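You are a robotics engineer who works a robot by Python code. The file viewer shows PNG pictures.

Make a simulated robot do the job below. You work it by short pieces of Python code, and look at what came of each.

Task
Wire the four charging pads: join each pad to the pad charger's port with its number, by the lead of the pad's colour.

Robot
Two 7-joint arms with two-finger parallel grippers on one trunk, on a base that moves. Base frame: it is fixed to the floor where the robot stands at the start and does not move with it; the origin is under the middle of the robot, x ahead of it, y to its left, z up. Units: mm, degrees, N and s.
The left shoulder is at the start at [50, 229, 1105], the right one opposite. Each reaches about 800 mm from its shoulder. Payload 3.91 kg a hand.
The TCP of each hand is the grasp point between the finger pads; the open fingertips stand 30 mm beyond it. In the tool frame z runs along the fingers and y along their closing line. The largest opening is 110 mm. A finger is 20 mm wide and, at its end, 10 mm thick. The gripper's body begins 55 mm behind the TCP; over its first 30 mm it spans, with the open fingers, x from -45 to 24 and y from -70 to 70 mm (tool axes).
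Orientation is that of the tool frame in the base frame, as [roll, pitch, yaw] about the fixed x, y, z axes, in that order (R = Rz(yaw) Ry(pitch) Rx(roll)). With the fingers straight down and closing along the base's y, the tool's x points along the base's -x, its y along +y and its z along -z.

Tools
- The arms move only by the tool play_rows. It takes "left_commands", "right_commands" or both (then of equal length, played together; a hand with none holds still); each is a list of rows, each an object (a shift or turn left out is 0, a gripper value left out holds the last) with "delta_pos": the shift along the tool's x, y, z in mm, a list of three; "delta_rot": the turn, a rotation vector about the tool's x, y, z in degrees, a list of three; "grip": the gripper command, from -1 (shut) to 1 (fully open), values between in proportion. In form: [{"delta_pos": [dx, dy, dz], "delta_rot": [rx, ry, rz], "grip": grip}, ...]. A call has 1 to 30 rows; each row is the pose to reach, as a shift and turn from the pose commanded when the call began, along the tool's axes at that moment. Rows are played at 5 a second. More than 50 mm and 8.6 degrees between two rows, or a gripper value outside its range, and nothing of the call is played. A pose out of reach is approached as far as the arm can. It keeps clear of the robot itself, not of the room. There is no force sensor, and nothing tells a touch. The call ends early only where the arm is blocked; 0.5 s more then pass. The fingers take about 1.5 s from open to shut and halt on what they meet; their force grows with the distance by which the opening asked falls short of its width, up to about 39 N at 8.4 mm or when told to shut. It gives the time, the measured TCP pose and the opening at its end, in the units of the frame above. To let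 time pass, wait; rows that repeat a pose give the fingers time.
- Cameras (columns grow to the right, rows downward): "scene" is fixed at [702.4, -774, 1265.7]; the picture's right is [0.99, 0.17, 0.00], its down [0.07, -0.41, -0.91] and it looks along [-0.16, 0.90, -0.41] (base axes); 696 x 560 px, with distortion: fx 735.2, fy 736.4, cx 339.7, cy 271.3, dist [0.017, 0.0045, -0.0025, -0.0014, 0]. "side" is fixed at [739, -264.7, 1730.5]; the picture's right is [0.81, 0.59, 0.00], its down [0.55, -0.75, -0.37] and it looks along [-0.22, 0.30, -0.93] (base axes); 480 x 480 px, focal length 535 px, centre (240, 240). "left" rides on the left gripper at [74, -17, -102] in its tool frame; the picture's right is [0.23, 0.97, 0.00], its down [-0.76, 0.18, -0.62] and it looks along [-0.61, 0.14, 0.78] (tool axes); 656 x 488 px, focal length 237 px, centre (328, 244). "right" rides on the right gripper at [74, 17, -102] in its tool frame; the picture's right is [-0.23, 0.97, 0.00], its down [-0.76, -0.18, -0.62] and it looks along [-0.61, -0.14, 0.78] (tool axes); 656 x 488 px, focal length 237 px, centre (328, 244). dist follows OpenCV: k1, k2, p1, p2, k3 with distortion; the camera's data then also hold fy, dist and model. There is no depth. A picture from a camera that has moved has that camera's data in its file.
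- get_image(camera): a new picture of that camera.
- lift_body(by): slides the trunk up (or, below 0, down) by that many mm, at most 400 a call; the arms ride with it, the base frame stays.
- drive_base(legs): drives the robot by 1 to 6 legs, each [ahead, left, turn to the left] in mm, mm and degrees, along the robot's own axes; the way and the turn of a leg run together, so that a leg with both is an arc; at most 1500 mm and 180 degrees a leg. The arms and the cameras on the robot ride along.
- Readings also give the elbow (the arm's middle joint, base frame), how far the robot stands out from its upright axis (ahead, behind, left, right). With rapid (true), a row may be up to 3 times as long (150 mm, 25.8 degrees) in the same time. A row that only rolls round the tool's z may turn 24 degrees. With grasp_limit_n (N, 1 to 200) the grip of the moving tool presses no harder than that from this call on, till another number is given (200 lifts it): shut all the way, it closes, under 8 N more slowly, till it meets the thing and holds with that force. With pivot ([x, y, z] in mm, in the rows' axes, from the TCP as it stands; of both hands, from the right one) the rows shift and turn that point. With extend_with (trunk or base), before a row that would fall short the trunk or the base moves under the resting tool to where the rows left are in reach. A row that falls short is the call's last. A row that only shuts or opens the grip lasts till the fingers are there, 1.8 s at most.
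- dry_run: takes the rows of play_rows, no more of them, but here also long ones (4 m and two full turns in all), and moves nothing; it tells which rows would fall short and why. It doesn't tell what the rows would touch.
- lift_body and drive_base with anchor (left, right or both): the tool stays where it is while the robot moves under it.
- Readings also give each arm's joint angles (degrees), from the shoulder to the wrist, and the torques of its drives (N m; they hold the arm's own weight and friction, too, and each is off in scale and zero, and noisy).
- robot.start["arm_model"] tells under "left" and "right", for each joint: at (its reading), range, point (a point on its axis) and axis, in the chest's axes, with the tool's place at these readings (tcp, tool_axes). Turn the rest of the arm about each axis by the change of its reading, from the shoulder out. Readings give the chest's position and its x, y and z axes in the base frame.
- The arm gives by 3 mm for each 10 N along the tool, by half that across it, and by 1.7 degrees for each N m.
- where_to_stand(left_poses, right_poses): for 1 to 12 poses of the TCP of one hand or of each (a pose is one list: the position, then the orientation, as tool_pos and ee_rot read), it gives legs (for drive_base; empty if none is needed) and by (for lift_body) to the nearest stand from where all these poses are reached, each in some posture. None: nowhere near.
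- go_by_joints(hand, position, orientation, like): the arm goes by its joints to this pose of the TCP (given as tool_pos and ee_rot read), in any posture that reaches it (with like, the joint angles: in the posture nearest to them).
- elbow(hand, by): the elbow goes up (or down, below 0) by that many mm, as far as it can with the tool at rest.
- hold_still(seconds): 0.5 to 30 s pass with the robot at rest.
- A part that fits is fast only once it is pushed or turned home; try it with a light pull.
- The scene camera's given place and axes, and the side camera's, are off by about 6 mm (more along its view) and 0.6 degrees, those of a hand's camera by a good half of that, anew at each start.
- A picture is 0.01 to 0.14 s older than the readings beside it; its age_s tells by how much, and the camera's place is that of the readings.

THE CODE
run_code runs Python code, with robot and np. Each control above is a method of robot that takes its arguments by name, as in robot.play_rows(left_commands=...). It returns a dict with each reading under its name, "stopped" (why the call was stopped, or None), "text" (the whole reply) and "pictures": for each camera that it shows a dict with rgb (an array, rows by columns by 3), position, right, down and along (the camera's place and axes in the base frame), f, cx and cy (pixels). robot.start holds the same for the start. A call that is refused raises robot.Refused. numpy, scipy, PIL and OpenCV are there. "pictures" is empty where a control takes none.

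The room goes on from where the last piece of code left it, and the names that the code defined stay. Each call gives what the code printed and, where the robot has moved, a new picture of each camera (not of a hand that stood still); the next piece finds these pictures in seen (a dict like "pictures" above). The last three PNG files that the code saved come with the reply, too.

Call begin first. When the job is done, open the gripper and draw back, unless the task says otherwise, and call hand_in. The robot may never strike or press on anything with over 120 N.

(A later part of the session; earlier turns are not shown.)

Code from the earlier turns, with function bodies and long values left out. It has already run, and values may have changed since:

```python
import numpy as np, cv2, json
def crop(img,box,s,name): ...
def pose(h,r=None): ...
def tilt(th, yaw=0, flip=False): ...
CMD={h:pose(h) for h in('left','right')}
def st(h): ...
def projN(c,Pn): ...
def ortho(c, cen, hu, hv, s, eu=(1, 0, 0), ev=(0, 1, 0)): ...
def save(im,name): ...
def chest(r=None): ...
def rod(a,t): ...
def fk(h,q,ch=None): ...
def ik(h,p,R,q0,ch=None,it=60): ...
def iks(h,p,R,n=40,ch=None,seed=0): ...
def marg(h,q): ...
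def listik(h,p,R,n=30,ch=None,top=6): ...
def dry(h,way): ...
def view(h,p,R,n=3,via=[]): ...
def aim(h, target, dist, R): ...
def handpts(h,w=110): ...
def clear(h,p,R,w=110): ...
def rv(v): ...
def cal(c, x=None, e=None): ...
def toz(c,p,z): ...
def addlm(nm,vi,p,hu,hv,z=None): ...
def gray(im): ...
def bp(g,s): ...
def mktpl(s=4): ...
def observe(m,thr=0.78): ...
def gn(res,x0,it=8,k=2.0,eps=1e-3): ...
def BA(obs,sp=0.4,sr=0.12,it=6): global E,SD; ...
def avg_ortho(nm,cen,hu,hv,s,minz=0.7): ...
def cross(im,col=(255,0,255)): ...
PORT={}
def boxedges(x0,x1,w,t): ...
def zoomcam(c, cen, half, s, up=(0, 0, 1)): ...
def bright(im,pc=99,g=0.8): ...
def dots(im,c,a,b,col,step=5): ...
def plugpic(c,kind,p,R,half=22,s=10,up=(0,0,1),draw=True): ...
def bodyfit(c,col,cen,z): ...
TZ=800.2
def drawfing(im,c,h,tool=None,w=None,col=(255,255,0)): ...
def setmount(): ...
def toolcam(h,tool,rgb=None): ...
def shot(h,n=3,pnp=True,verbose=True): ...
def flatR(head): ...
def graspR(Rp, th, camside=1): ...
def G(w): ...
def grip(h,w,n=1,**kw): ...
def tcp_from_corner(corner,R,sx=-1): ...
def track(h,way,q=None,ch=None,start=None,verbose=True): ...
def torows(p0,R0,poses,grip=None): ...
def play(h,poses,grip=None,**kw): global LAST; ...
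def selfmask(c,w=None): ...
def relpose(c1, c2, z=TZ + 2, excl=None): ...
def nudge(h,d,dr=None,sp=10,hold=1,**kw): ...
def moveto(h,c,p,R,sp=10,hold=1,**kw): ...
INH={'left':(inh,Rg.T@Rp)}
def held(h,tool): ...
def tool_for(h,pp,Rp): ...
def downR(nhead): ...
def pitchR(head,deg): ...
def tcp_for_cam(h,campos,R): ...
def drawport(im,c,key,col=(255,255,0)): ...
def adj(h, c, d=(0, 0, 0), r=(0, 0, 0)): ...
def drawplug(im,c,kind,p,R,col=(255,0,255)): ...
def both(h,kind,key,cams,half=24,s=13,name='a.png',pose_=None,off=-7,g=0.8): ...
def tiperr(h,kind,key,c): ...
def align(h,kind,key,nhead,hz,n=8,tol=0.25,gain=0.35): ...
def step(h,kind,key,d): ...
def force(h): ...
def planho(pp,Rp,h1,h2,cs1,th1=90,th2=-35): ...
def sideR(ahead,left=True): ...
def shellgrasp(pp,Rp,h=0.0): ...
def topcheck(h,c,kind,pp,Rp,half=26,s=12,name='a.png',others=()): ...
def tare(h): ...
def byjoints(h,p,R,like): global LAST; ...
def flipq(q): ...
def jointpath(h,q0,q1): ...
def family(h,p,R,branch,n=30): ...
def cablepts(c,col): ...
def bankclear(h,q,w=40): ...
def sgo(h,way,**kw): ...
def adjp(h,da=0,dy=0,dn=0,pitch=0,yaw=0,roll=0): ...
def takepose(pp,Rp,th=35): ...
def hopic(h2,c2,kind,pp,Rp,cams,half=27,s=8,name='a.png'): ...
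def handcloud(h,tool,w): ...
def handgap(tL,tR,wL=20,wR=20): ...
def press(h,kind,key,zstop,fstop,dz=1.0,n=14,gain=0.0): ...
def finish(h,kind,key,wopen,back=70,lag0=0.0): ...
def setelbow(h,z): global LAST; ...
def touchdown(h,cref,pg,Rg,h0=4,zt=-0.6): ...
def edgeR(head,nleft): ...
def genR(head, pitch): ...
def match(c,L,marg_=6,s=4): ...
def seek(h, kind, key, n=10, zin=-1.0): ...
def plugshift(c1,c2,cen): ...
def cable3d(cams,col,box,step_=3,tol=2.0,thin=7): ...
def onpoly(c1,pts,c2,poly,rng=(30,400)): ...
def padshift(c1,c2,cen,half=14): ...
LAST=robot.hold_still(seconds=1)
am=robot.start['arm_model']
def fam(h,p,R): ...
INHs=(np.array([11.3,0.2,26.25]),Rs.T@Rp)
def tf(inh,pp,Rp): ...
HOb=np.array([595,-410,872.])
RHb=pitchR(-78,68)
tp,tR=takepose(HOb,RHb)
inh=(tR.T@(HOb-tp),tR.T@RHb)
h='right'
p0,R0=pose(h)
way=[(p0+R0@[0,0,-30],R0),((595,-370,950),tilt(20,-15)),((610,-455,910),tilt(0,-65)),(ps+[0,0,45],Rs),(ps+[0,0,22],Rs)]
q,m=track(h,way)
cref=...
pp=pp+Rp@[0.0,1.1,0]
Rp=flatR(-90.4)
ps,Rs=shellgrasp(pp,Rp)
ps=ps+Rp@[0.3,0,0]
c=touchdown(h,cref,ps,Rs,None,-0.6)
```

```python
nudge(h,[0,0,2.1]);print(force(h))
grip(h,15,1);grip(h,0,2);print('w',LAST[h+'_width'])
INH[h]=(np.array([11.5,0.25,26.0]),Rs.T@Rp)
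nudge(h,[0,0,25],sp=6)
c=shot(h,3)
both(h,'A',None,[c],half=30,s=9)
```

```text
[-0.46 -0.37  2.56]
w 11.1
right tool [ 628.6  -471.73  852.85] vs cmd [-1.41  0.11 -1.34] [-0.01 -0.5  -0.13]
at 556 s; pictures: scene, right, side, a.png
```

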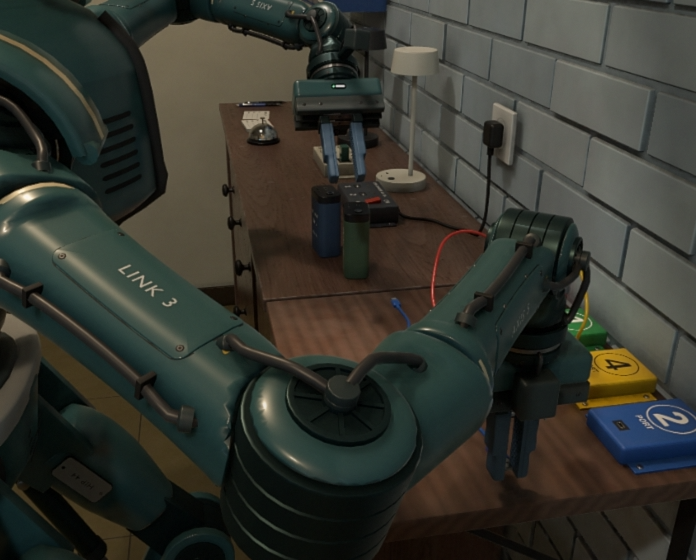

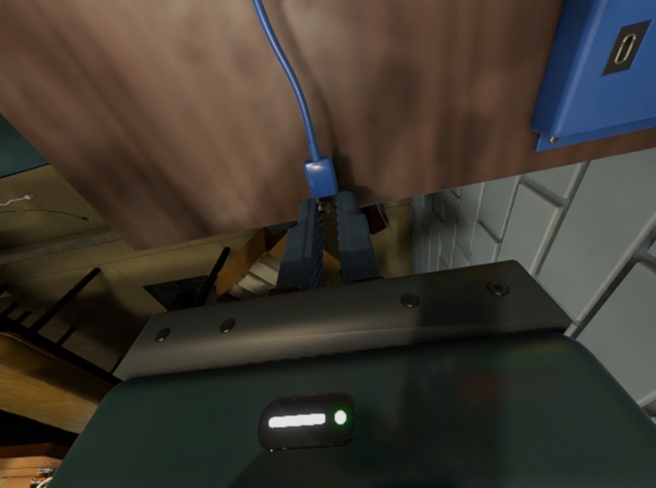

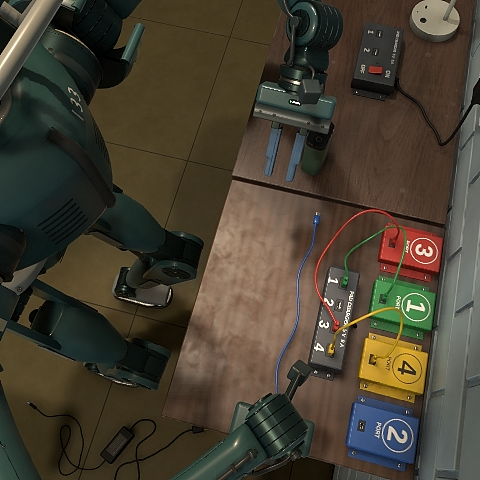

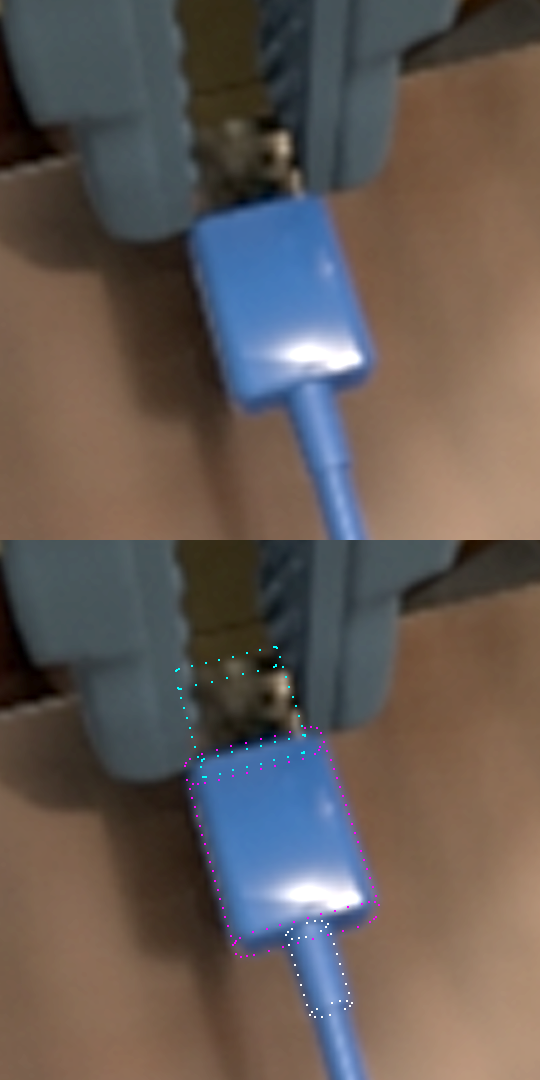

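```python
adjp(h,da=-0.3)
way=[tool_for(h,(612,-440,858),pitchR(-86,25)),tool_for(h,HOb,RHb)]
q,m=track(h,way);print([clear(h,*w,12) for w in way])
if m>5:
    sgo(h,way,sp=10,ra=5);st(h)
    LAST=robot.hold_still(seconds=1)
    cR=shot(h,3);cS=shot('scene',2)
    both(h,'A',None,[cR,cS],half=50,s=5)
```

```text
[ 57.  57. -61. 103.  94. -79. 125.] e 0.0 elbow [ 376. -719. 1034.]
   [ 40.  53. -50.  85. 132. -78.  88.] e 0.0 elbow [ 355. -706.  983.]
  worst (26.128407946612796, array([ 62.,  51., -68., 103.,  78., -89., 136.]))
['wall 184, low(body) z 907, low(tips) z 845', 'wall 183, low(body) z 850, low(tips) z 850']
right p [ 600.82 -437.96  870.2 ] err [ 0.13 -0.   -0.6 ] rot err [0.02 0.42 0.12] w 11.0 q [39.4, 52.8, -49.7, 84.6, 131.2, -78.6, 88.6] elb [ 353.73 -701.36  980.8 ]
right pnp n 8 med px 0.03 corr [-1.05  1.14  0.7   0.12 -0.03 -0.07] sd [0.08 0.13 0.13]
right tool [ 599.82 -437.07  870.26] vs cmd [-0.86  0.89 -0.54] [-0.03  0.34  0.07]
at 560 s; pictures: scene, right, side, a.png
```

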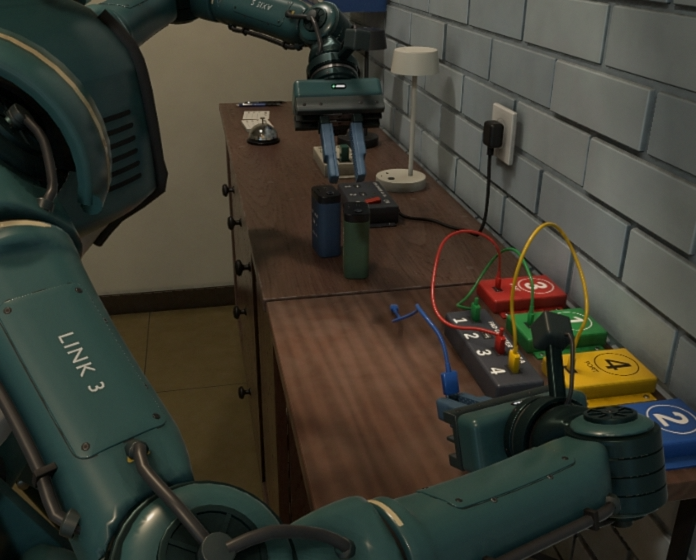

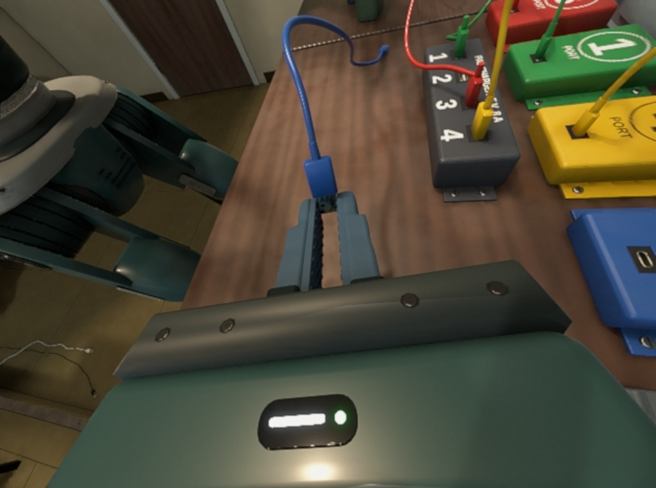

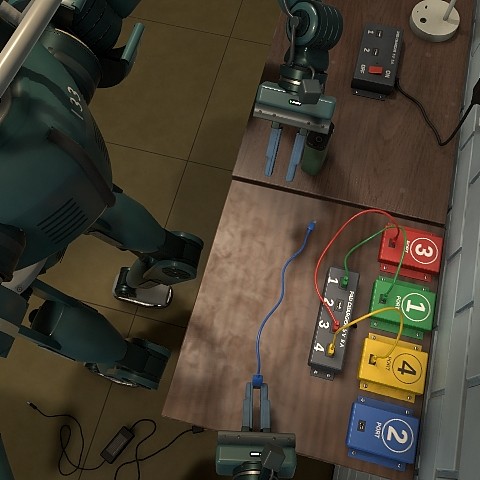

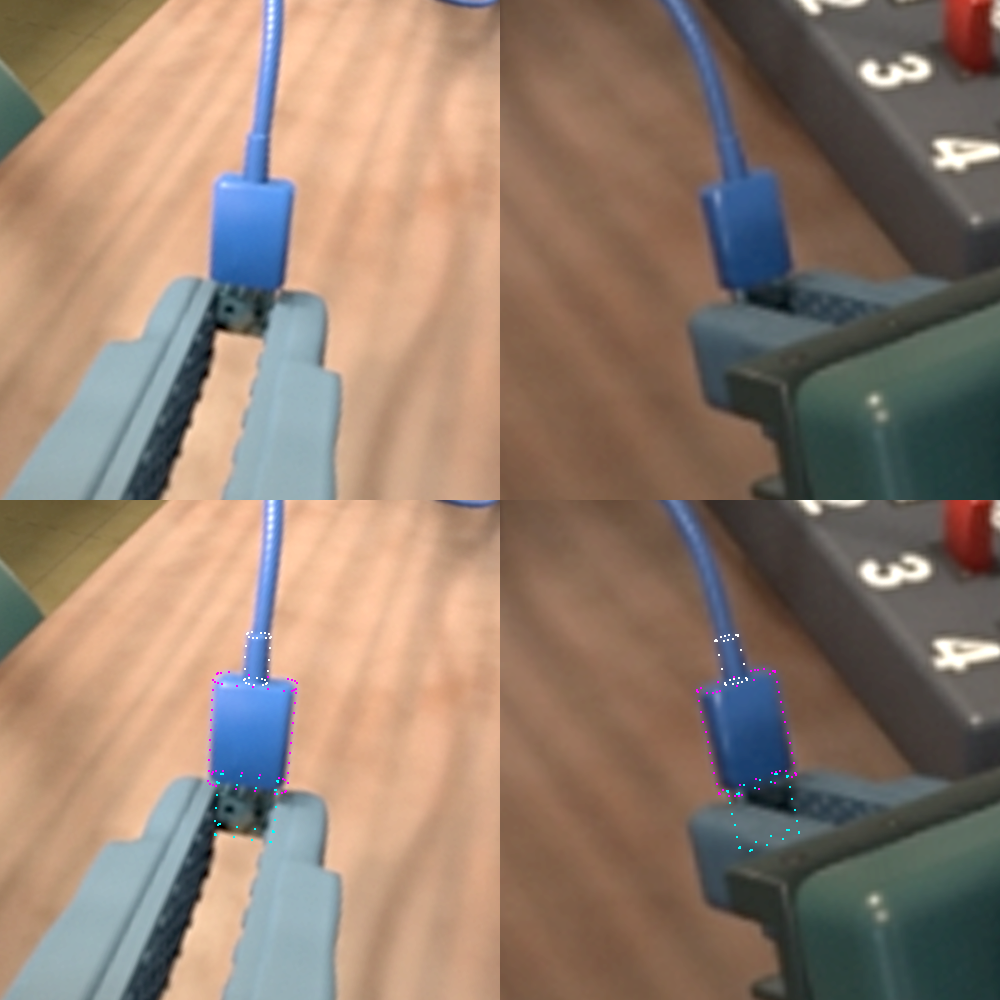

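```python
cD=shot('side',2)
pts=[(315,140),(309,115),(302,85),(292,60),(286,35),(300,19),(325,23),(347,37),(353,60),(372,62),(383,54)]
poly=[(258,376),(259,355),(259,335),(265,322),(277,308),(283,292),(284,270),(291,259),(304,250),(308,236),(312,224)]
P=onpoly(cR,pts,cD,poly,(60,520))
pp,Rp=held('right',cR['tool']);print(((P-pp)@Rp).round(0))
crop(cD['rgb'],(220,200,400,400),4,'a.png');crop(cS['rgb'],(360,270,520,410),5,'b.png');crop(cR['rgb'],(260,0,440,200),4,'c.png')
```

```text
(315, 140) [ 591.13 -389.86  894.5 ] 0.1
(309, 115) [ 589.02 -381.5   903.93] 0.2
(302, 85) [ 587.48 -374.22  915.62] 0.1
(292, 60) [ 587.69 -378.47  928.86] 0.2
(286, 35) [ 586.38 -372.84  936.18] 0.0
(300, 19) [ 583.14 -333.6   928.43] 0.2
(325, 23) [ 591.26 -308.56  916.23] 0.1
(347, 37) [ 599.21 -274.26  893.93] 0.1
(353, 60) [ 594.18 -213.25  850.61] 0.0
(372, 62) [ 610.74 -165.62  823.56] 0.2
(383, 54) [ 622.76 -108.    804.21] 0.1
[[ -29.    1.   -9.]
 [ -41.    1.  -14.]
 [ -54.    1.  -16.]
 [ -65.   -0.   -8.]
 [ -74.   -0.  -10.]
 [ -81.    5.  -49.]
 [ -79.   18.  -75.]
 [ -70.   33. -113.]
 [ -52.   41. -185.]
 [ -44.   67. -235.]
 [ -46.   91. -292.]]
at 560 s; pictures: a.png, b.png, c.png
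```

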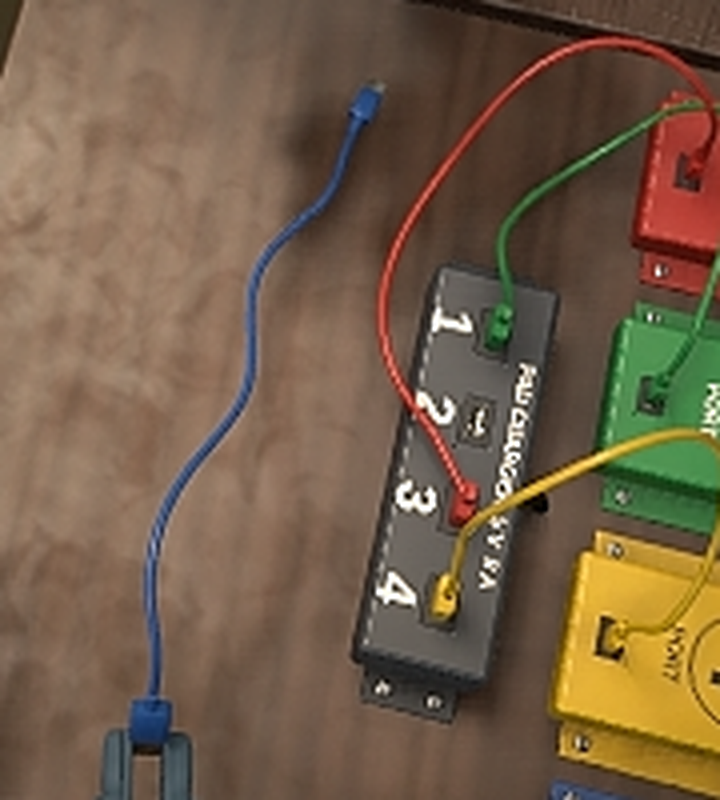

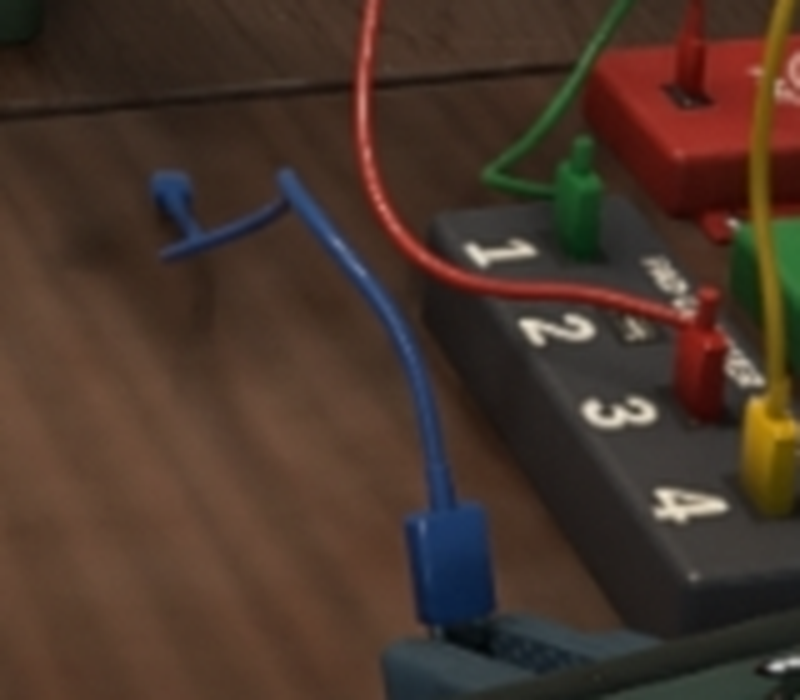

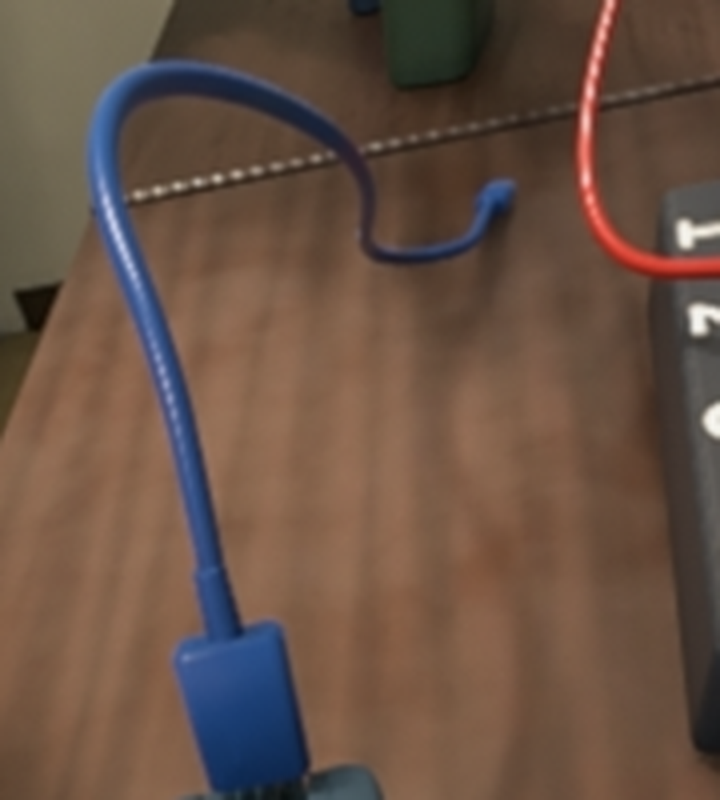

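```python
tp,tR=takepose(pp,Rp)
pre2=tp+tR@[0,0,-120]+[0,0,45];print(tp,pre2)
S=family('left',pre2,tR,-1)
for q in S: print(q.round(0),round(marg('left',q)),fk('left',q)[2][3].round(0),round(bankclear('left',q)))
q0=np.array(LAST['left_joint angles']);print(q0)
q1=min(S,key=lambda q:abs(fk('left',q)[2][3][2]-1090))
jointpath('left',q0,q1)
print([round(bankclear('left',q0*(1-t)+q1*t)) for t in np.linspace(0,1,8)])
print([round(handgap(fk('left',q0*(1-t)+q1*t)[:2],pose('right'),27,11)) for t in np.linspace(0,1,5)])
_=track('left',[(tp+tR@[0,0,-70]+[0,0,15],tR),(tp+tR@[0,0,-30],tR),(tp,tR)],q1,start=(pre2,tR))
```

```text
[ 588.45 -381.93  896.48] [ 567.8  -283.48 1006.92]
[  28.   -5.  -21.  122.   50. -100.  -23.] 15 [385. -44. 864.] 120
[ 39.  16. -36. 122.  63. -80.  -9.] 22 [428.  63. 904.] 69
[ 44.  22. -43. 122.  66. -73.  -5.] 22 [441.  93. 928.] 53
[ 53.  29. -53. 122.  70. -62.  -1.] 22 [456. 127. 971.] 53
[ 67.  36. -68. 122.  74. -49.   4.] 22 [ 471.  155. 1030.] 85
[ 77.  38. -79. 122.  77. -41.   7.] 22 [ 477.  165. 1074.] 121
[ 85.  39. -88. 122.  78. -34.  10.] 22 [ 480.  168. 1107.] 150
[ 91.  39. -95. 122.  80. -29.  11.] 22 [ 481.  168. 1132.] 169
[ 119.   30. -125.  122.   75.   -5.   30.] 22 [ 474.  132. 1250.] 176
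[ 123.   27. -130.  122.  -17.   -1.  124.] 17 [ 470.  117. 1273.] 176
[ 120.8   64.7 -120.6  121.2  -44.6   49.3  -54.6]
    [ 552. -118. 1000.] wall 248, low(body) z 1027, low(tips) z 992
    [ 558. -192. 1054.] wall 238, low(body) z 1028, low(tips) z 1023
    [ 583. -239. 1099.] wall 205, low(body) z 1033, low(tips) z 1044
    [ 616. -265. 1113.] wall 187, low(body) z 1042, low(tips) z 1047
    [ 638. -281. 1089.] wall 200, low(body) z 1029, low(tips) z 1026
    [ 627. -296. 1040.] wall 187, low(body) z 987, low(tips) z 997
    [ 573. -308.  991.] wall 234, low(body) z 969, low(tips) z 982
[121, 143, 164, 182, 179, 168, 149, 121]
[308, 268, 231, 189, 151]
   [ 71.  30. -84. 114.  66. -37.   9.] e 0.0 elbow [ 491.  127. 1040.]
   [ 68.  23. -86. 107.  61. -34.  10.] e 0.0 elbow [ 497.   95. 1018.]
   [ 66.  19. -87. 102.  60. -33.   9.] e 0.0 elbow [ 501.   70. 1008.]
  worst (24.425068938266037, array([ 75.,  35., -81., 120.,  73., -39.,   8.]))
at 560 s; pictures: none, as the robot has not moved
```

```python
byjoints('left',pre2,tR,q1)
if np.linalg.norm(pose('left')[0]-pre2)<8:
    sgo('left',[(tp+tR@[0,0,-75]+[0,0,22],tR),(tp+tR@[0,0,-50]+[0,0,5],tR)],sp=10,grip=G(28));st('left')
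    cL=shot('left',3);cR=shot('right',3)
    pp,Rp=held('right',cR['tool'])
    hopic('left',cL,'A',pp,Rp,[cR,cL],half=45,s=6)
```

```text
left p [ 567.45 -283.6  1007.6 ] err [-0.35 -0.12  0.68] rot err [0.13 0.13 0.16] w 22.3 q [76.3, 37.9, -78.4, 121.8, 76.5, -41.7, 7.5] elb [ 475.92  165.04 1071.7 ]
left p [ 579.82 -340.99  928.4 ] err [-0.03 -0.09 -0.35] rot err [ 0.09 -0.16 -0.32] w 28.3 q [67.8, 26.4, -83.8, 110.6, 63.4, -36.6, 8.2] elb [ 491.17  108.99 1019.6 ]
left pnp n 2 med px 0.04 corr [-0.95 -0.95  0.18  0.   -0.04 -0.04] sd [0.27 0.27 0.19]
left tool [ 579.36 -343.32  928.15] vs cmd [-0.48 -2.41 -0.6 ] [ 0.05 -0.16 -0.29]
right pnp n 8 med px 0.02 corr [-1.03  1.17  0.71  0.12 -0.03 -0.04] sd [0.08 0.13 0.13]
right tool [ 599.46 -437.16  870.17] vs cmd [-1.22  0.8  -0.63] [-0.04  0.35  0.06]
at 566 s; pictures: scene, left, side, a.png
```

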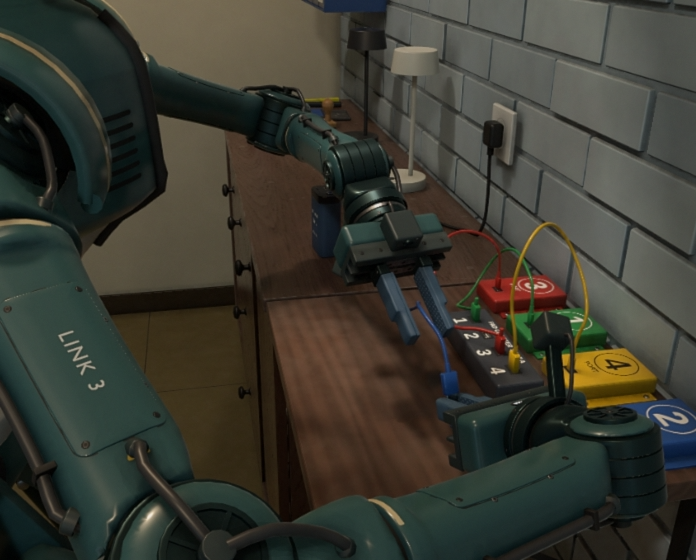

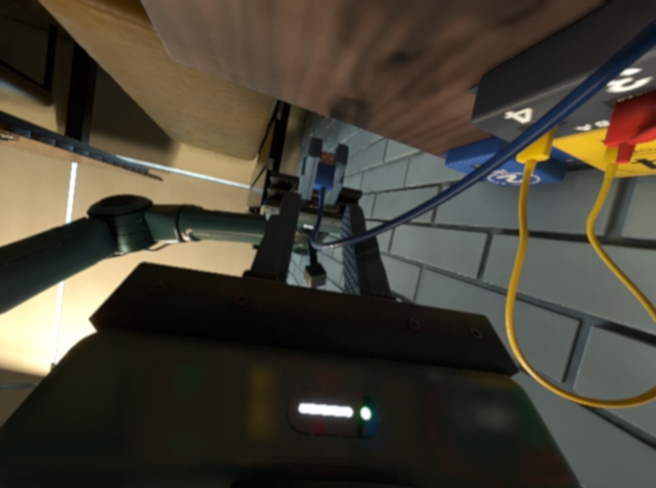

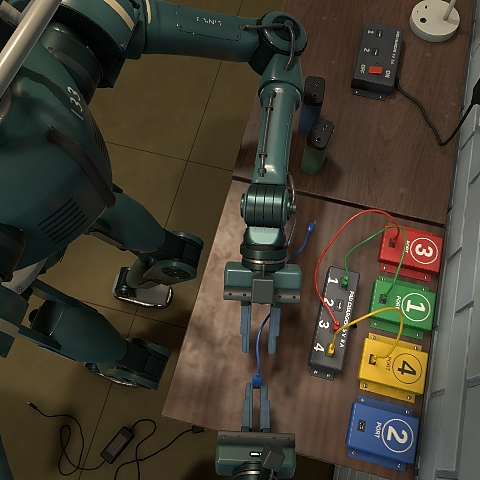

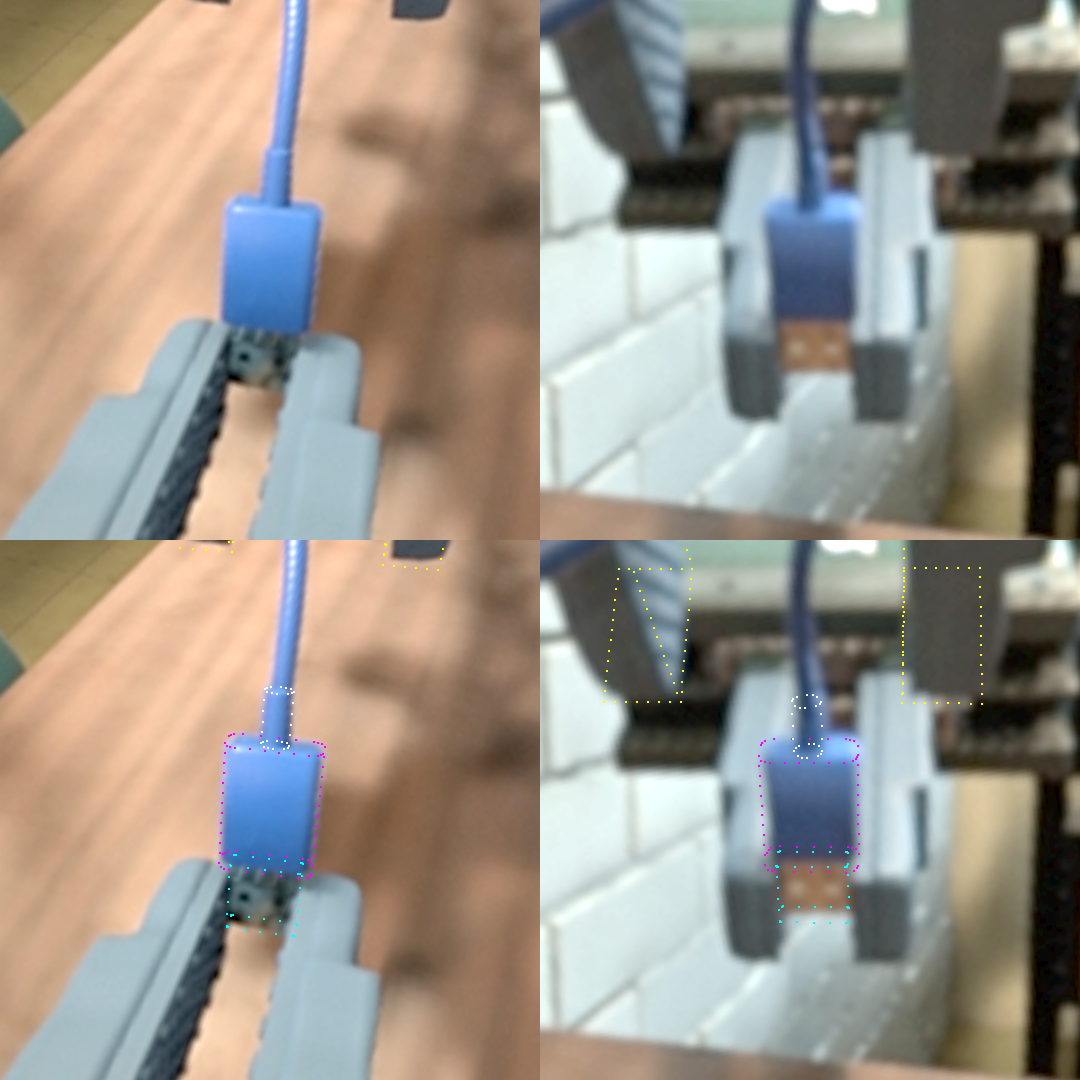

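```python
adjp('right',da=-0.4,dn=0.6)
pp,Rp=held('right',cR['tool']);tp,tR=takepose(pp,Rp)
moveto('left',cL,tp+tR@[0,0,-10],tR,sp=5)
cL=shot('left',3);cR=shot('right',3);print(tR.T@(cL['tool'][0]-tp))
pp,Rp=held('right',cR['tool'])
hopic('left',cL,'A',pp,Rp,[cR,cL],half=32,s=9)
```

```text
left tool [ 586.86 -373.14  902.42] vs cmd [-0.09 -1.35 -0.61] [ 0.03 -0.36 -0.12]
right pnp n 7 med px 0.02 corr [-1.07  1.18  0.71  0.11 -0.04 -0.04] sd [0.08 0.15 0.14]
right tool [ 599.46 -437.17  870.11] vs cmd [-1.22  0.78 -0.69] [-0.05  0.34  0.06]
[  0.53   0.61 -10.8 ]
at 568 s; pictures: scene, left, side, a.png
```

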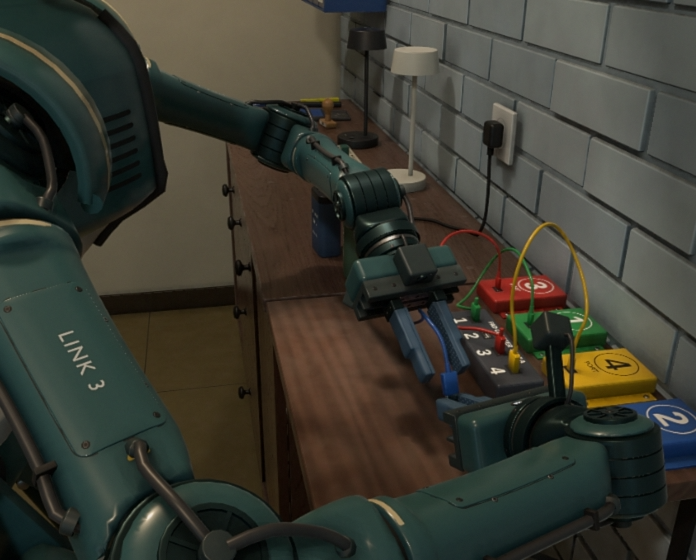

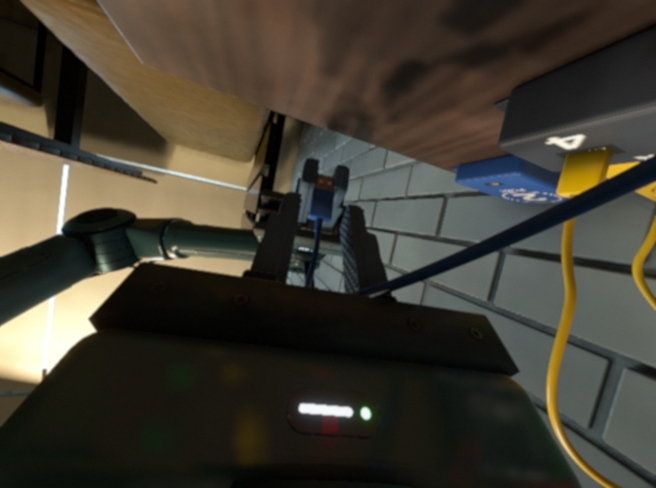

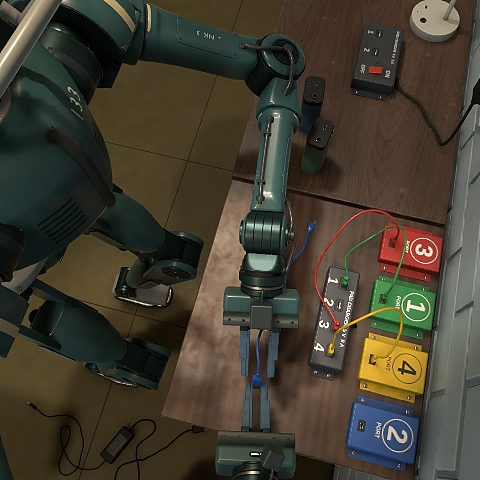

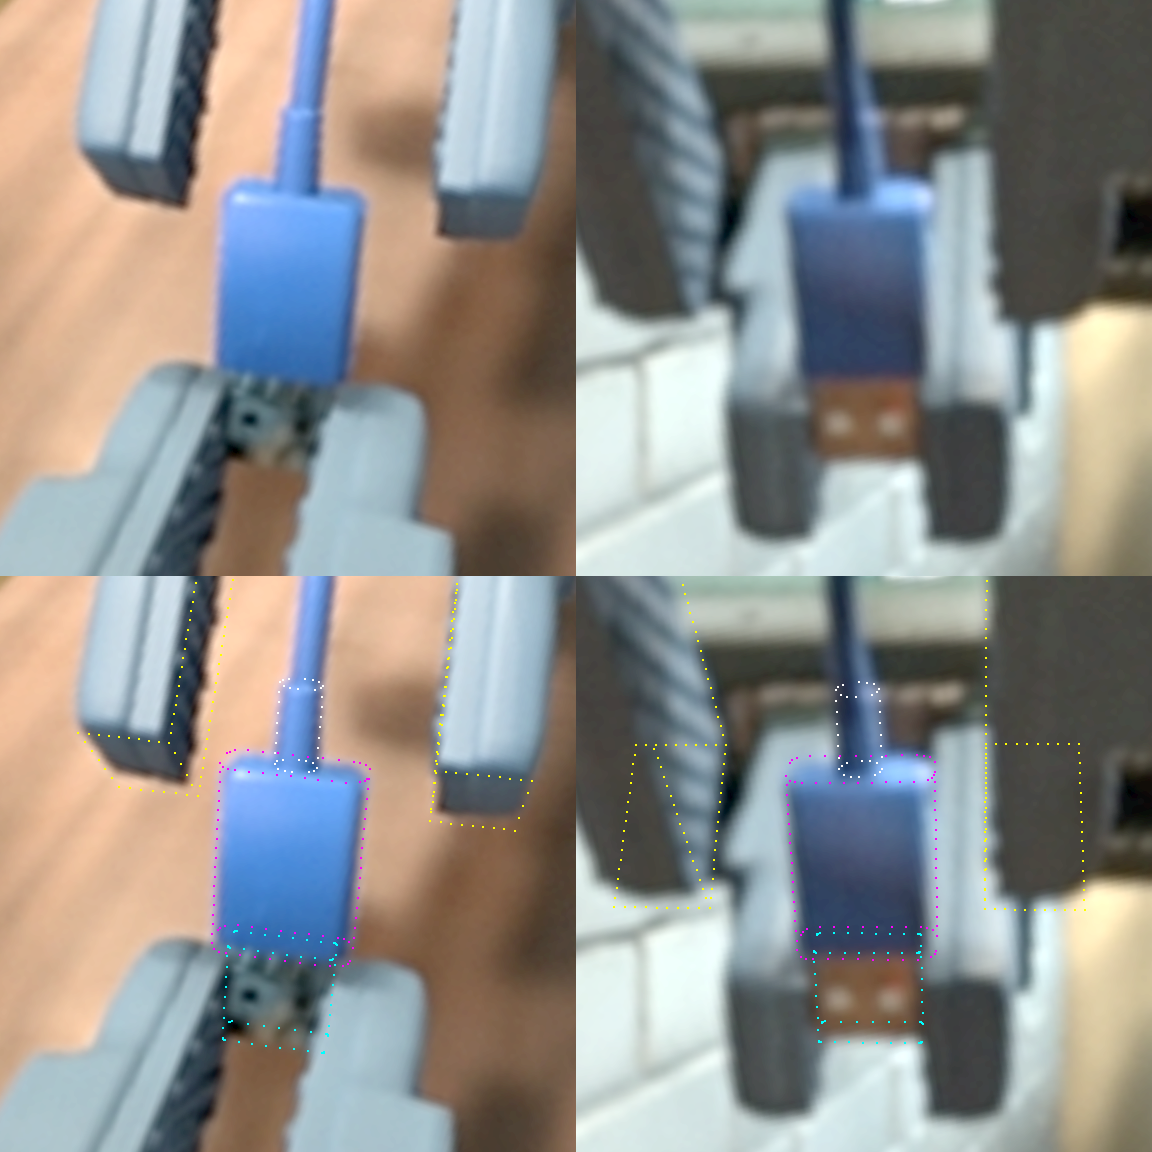

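```python
tp,tR=takepose(pp,Rp)
nudge('left',tR@[-0.4,-0.4,10.6],sp=4)
cL=shot('left',3);cR=shot('right',3);print(tR.T@(cL['tool'][0]-tp))
pp,Rp=held('right',cR['tool'])
hopic('left',cL,'A',pp,Rp,[cR,cL],half=32,s=9)
```

```text
left tool [ 588.18 -381.5   896.17] vs cmd [-0.25 -0.71 -1.42] [ 0.07 -0.21 -0.1 ]
right pnp n 7 med px 0.03 corr [-1.11  1.17  0.7   0.1  -0.04 -0.04] sd [0.08 0.15 0.14]
right tool [ 599.47 -437.18  870.1 ] vs cmd [-1.21  0.77 -0.7 ] [-0.05  0.33  0.07]
[ 1.11  0.19 -0.35]
at 569 s; pictures: scene, left, side, a.png
```

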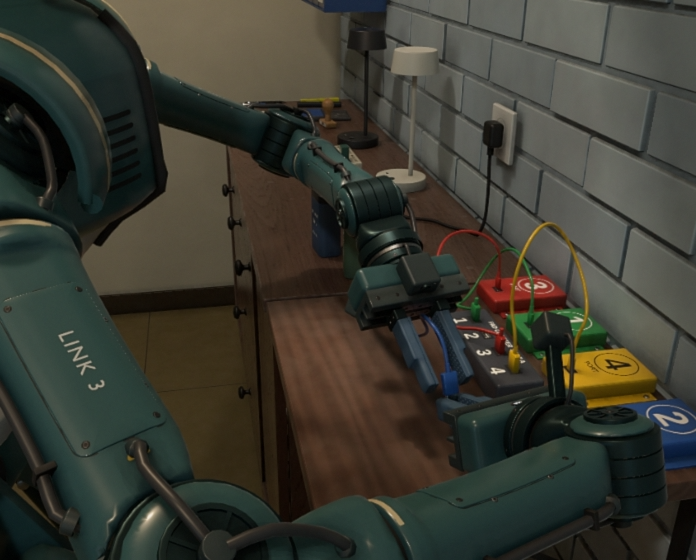

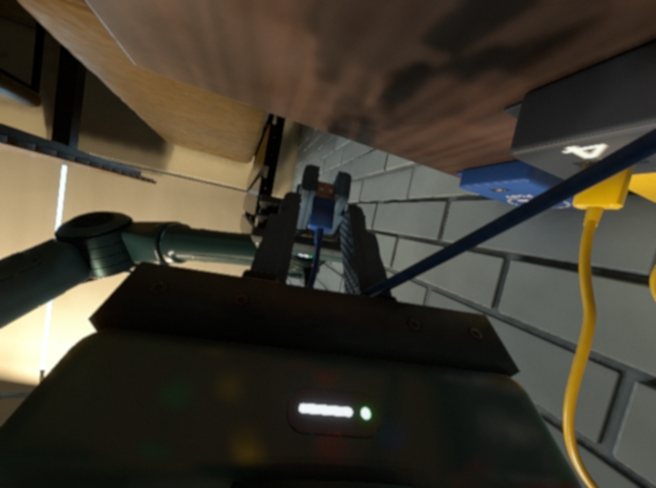

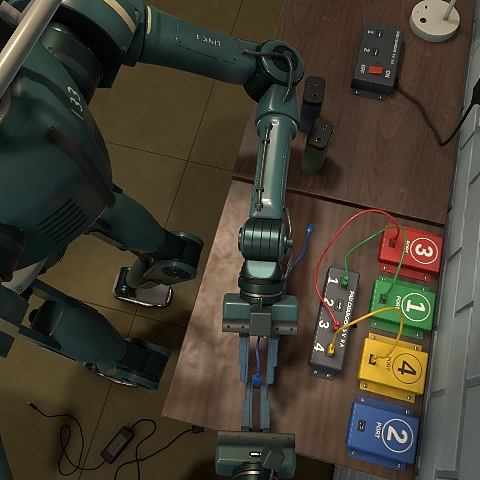

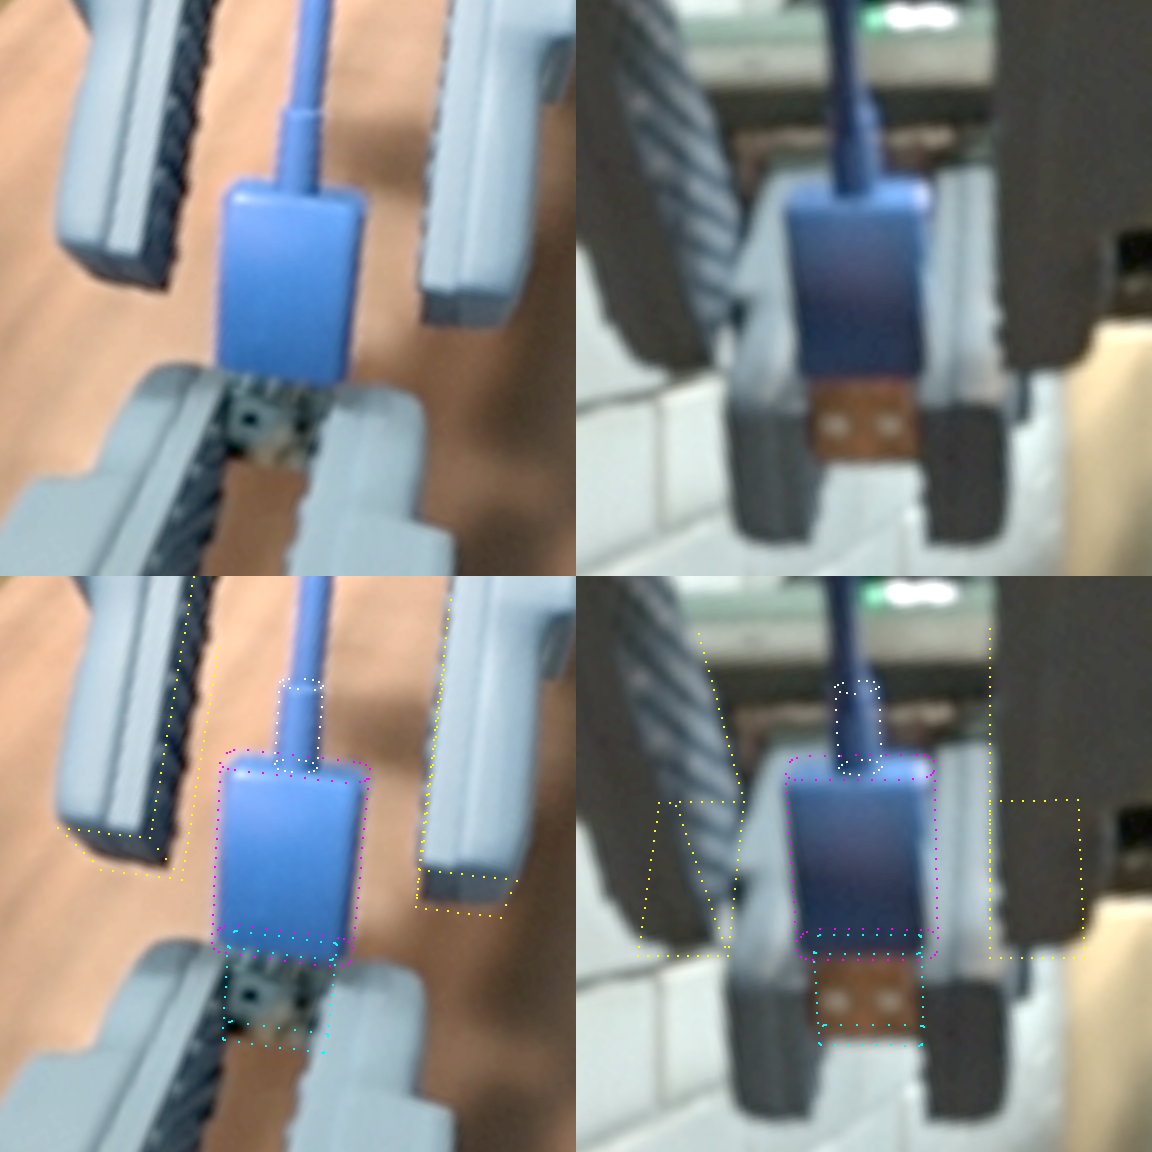

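```python
nudge('left',tR@[-0.5,0,0.2],sp=4)
grip('left',19,1);grip('left',0,2);print('wL',LAST['left_width'])
cR=shot('right',3);cL=shot('left',3)
pp,Rp=held('right',cR['tool']);pt,Rt=cL['tool']
INH['left']=(Rt.T@(pp-pt),Rt.T@Rp);print(INH['left'])
if 13<LAST['left_width']<16.5:
    grip('right',22,2)
    nudge('right',CMD['right'][1]@[0,0,-15]+[0,0,-3],sp=4)
    cR=shot('right',3);cL=shot('left',3)
    both('left','A',None,[cL,cR],half=28,s=9)
```

```text
wL 14.3
right pnp n 7 med px 0.02 corr [-1.08  1.14  0.73  0.11 -0.04 -0.06] sd [0.08 0.15 0.14]
right tool [ 599.56 -437.25  870.14] vs cmd [-1.13  0.7  -0.66] [-0.03  0.36  0.09]
left tool [ 588.5  -380.87  896.66] vs cmd [-0.02  0.36 -1.24] [ 0.03 -0.27 -0.04]
(array([ 4.75, -0.75, 38.05]), array([[ 0.57, -0.  , -0.82],
       [-0.  ,  1.  , -0.  ],
       [ 0.82,  0.  ,  0.57]]))
right pnp n 9 med px 0.04 corr [-0.39  0.3  -0.07  0.04 -0.03 -0.13] sd [0.08 0.07 0.1 ]
right tool [ 602.56 -450.26  872.82] vs cmd [-1.02  1.3  -0.59] [0.02 0.39 0.06]
left tool [ 588.66 -380.95  896.65] vs cmd [ 0.14  0.27 -1.25] [ 0.07 -0.26 -0.02]
at 573 s; pictures: scene, right, left, side, a.png
```

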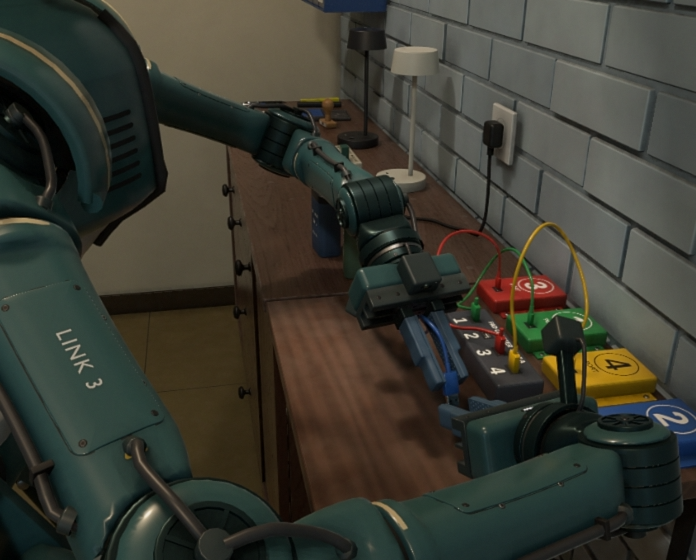

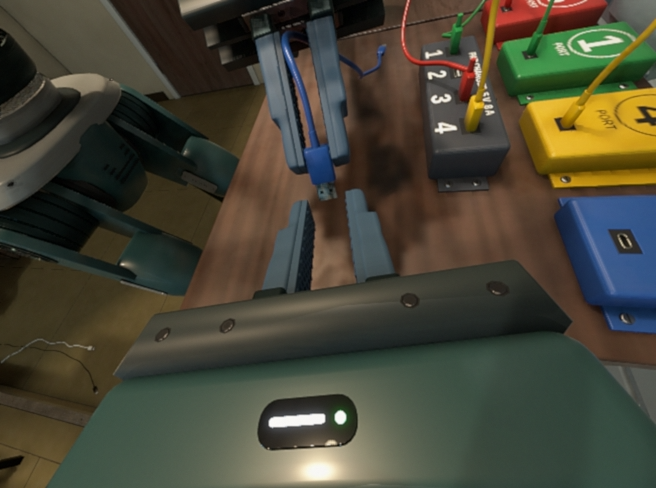

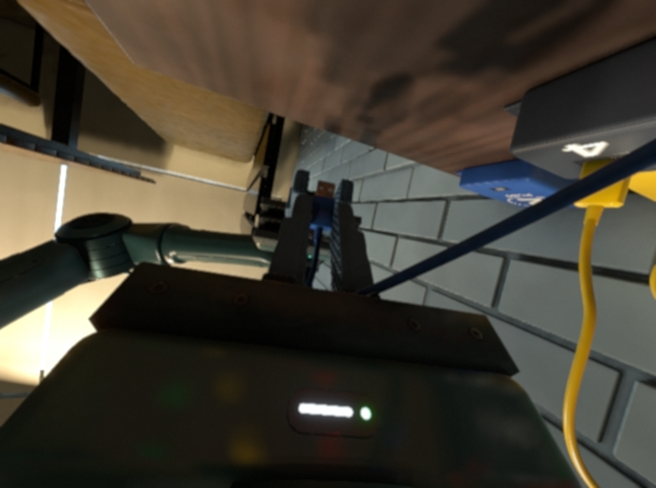

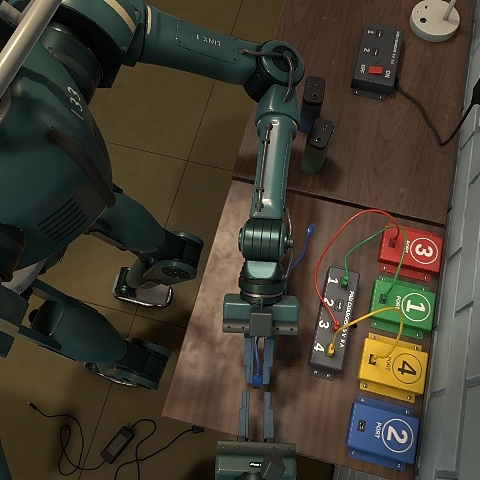

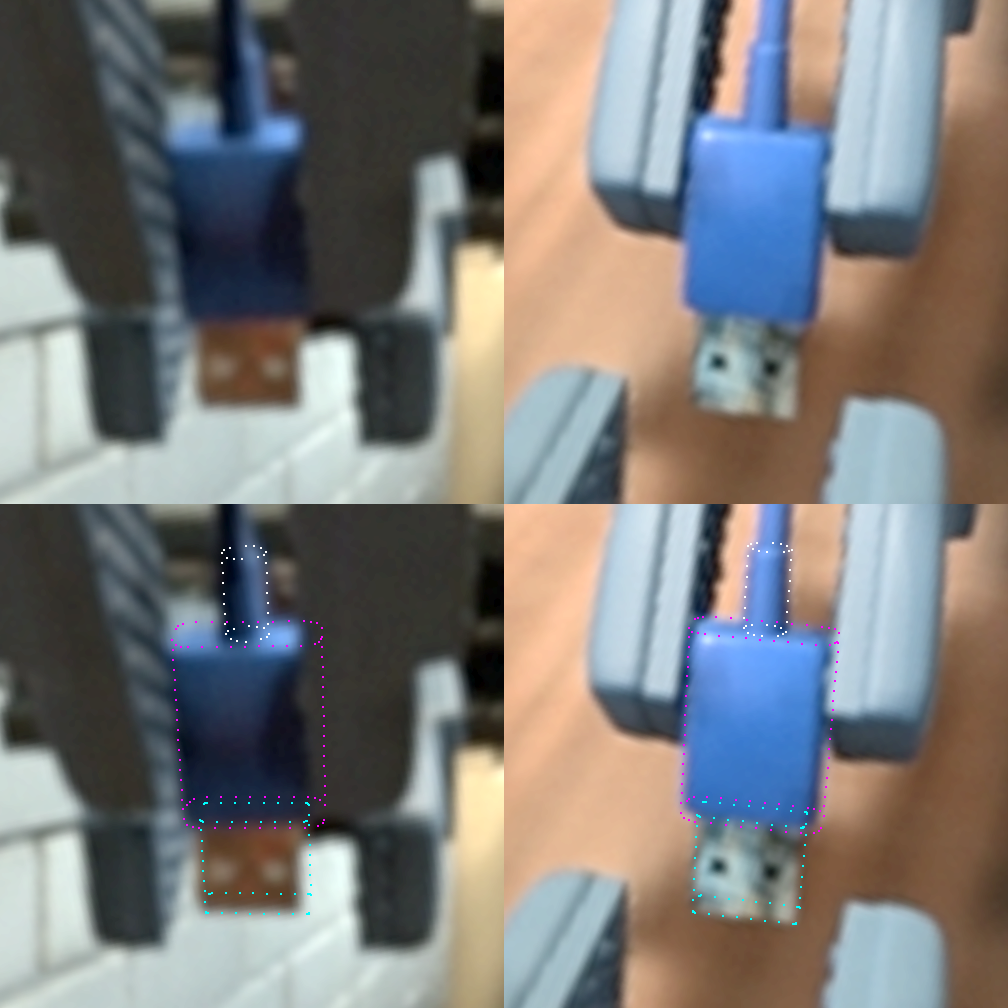

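```python
INH['left'][0][1]=0.2
RR=tilt(62,92,True);pR=tcp_for_cam('right',(625,-535,1000),RR);print(pR)
sgo('right',[(pose('right')[0]+[5,-25,10],pose('right')[1]),(pR,RR)],sp=12);st('right')
h='left'
way=[tool_for(h,(600,-395,895),pitchR(-60,75)),tool_for(h,(620,-365,905),downR(0))]
q,m=track(h,way);print([round(handgap(w,pose('right'),15,22)) for w in way])
```

```text
[ 606.83 -479.64  884.87]
right p [ 606.05 -481.35  887.1 ] err [-0.78 -1.71  2.23] rot err [-0.19 -0.29  0.07] w 22.1 q [37.8, 62.5, -47.5, 91.0, 130.5, -71.1, 93.6] elb [ 326.81 -736.96 1012.9 ]
   [ 64.  15. -80. 110.  39. -59.  37.] e 0.0 elbow [500.  50. 996.]
   [  64.  -10.  -74.   93.   26. -109.   82.] e 0.0 elbow [498. -81. 999.]
  worst (5.738289852461406, array([  64.,  -10.,  -74.,   93.,   26., -109.,   82.]))
[48, 67]
at 575 s; pictures: scene, right, side
```

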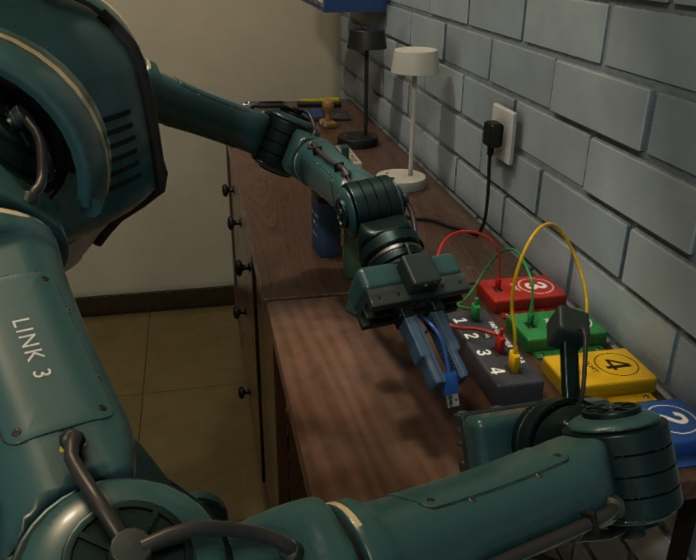

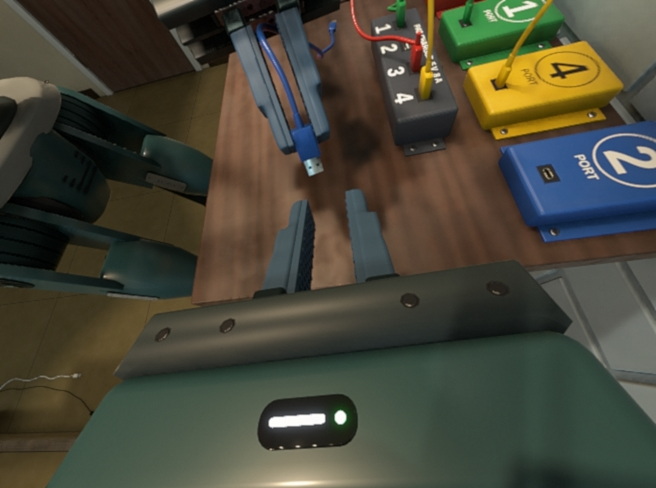

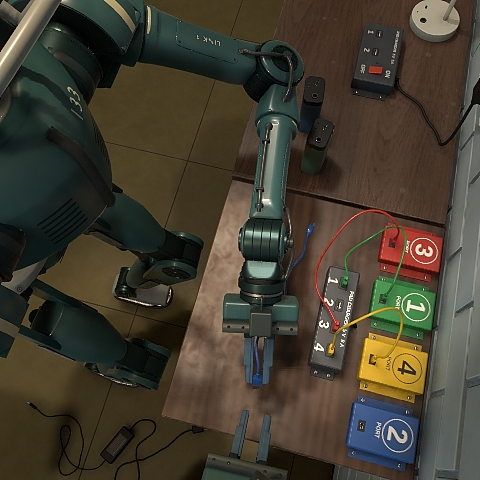

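```python
setelbow('left',1090)
nudge('right',[-33,0,0],sp=10)
way=[tool_for(h,(600,-395,895),pitchR(-60,75)),tool_for(h,(622,-365,903),downR(-10))]
q,m=track(h,way);print([round(handgap(w,pose('right'),15,22)) for w in way])
if m>6:
    sgo(h,way,sp=10,ra=5);st(h)
    LAST=robot.hold_still(seconds=1)
    cL=shot('left',3);cR=shot('right',4)
    both('left','A',None,[cL,cR],half=26,s=10,off=-3)
```

```text
left p [ 588.58 -380.5   897.2 ] err [ 0.06  0.72 -0.7 ] rot err [ 0.03 -0.25 -0.07] w 14.3 q [83.4, 16.8, -106.2, 102.0, 52.7, -19.1, 31.6] elb [ 525.29   59.92 1088.5 ]
   [ 79.  15. -95. 110.  40. -49.  51.] e 0.0 elbow [ 525.   53. 1068.]
   [ 79.  -3. -87.  97.  45. -94.  87.] e 0.0 elbow [ 529.  -46. 1071.]
  worst (20.062415285059135, array([ 79.,  -3., -87.,  97.,  45., -94.,  87.]))
[48, 73]
left p [ 605.04 -362.84  937.6 ] err [ 0.8  -0.6   0.72] rot err [-0.41  0.22  0.07] w 14.3 q [80.5, -2.7, -88.1, 97.1, 45.8, -92.8, 88.2] elb [ 529.47  -44.81 1079.  ]
left pnp n 3 med px 0.07 corr [-0.9  -0.67 -0.08 -0.02 -0.02 -0.05] sd [0.37 0.2  0.28]
left tool [ 604.67 -363.67  936.95] vs cmd [ 0.43 -1.43  0.07] [-0.41  0.1  -0.1 ]
right pnp n 7 med px 0.02 corr [-0.24  0.3   0.83  0.14  0.01  0.  ] sd [0.13 0.12 0.16]
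right tool [ 571.52 -482.17  885.76] vs cmd [-2.31 -2.53  0.89] [ 0.   -0.26  0.07]
at 582 s; pictures: scene, right, left, side, a.png
```

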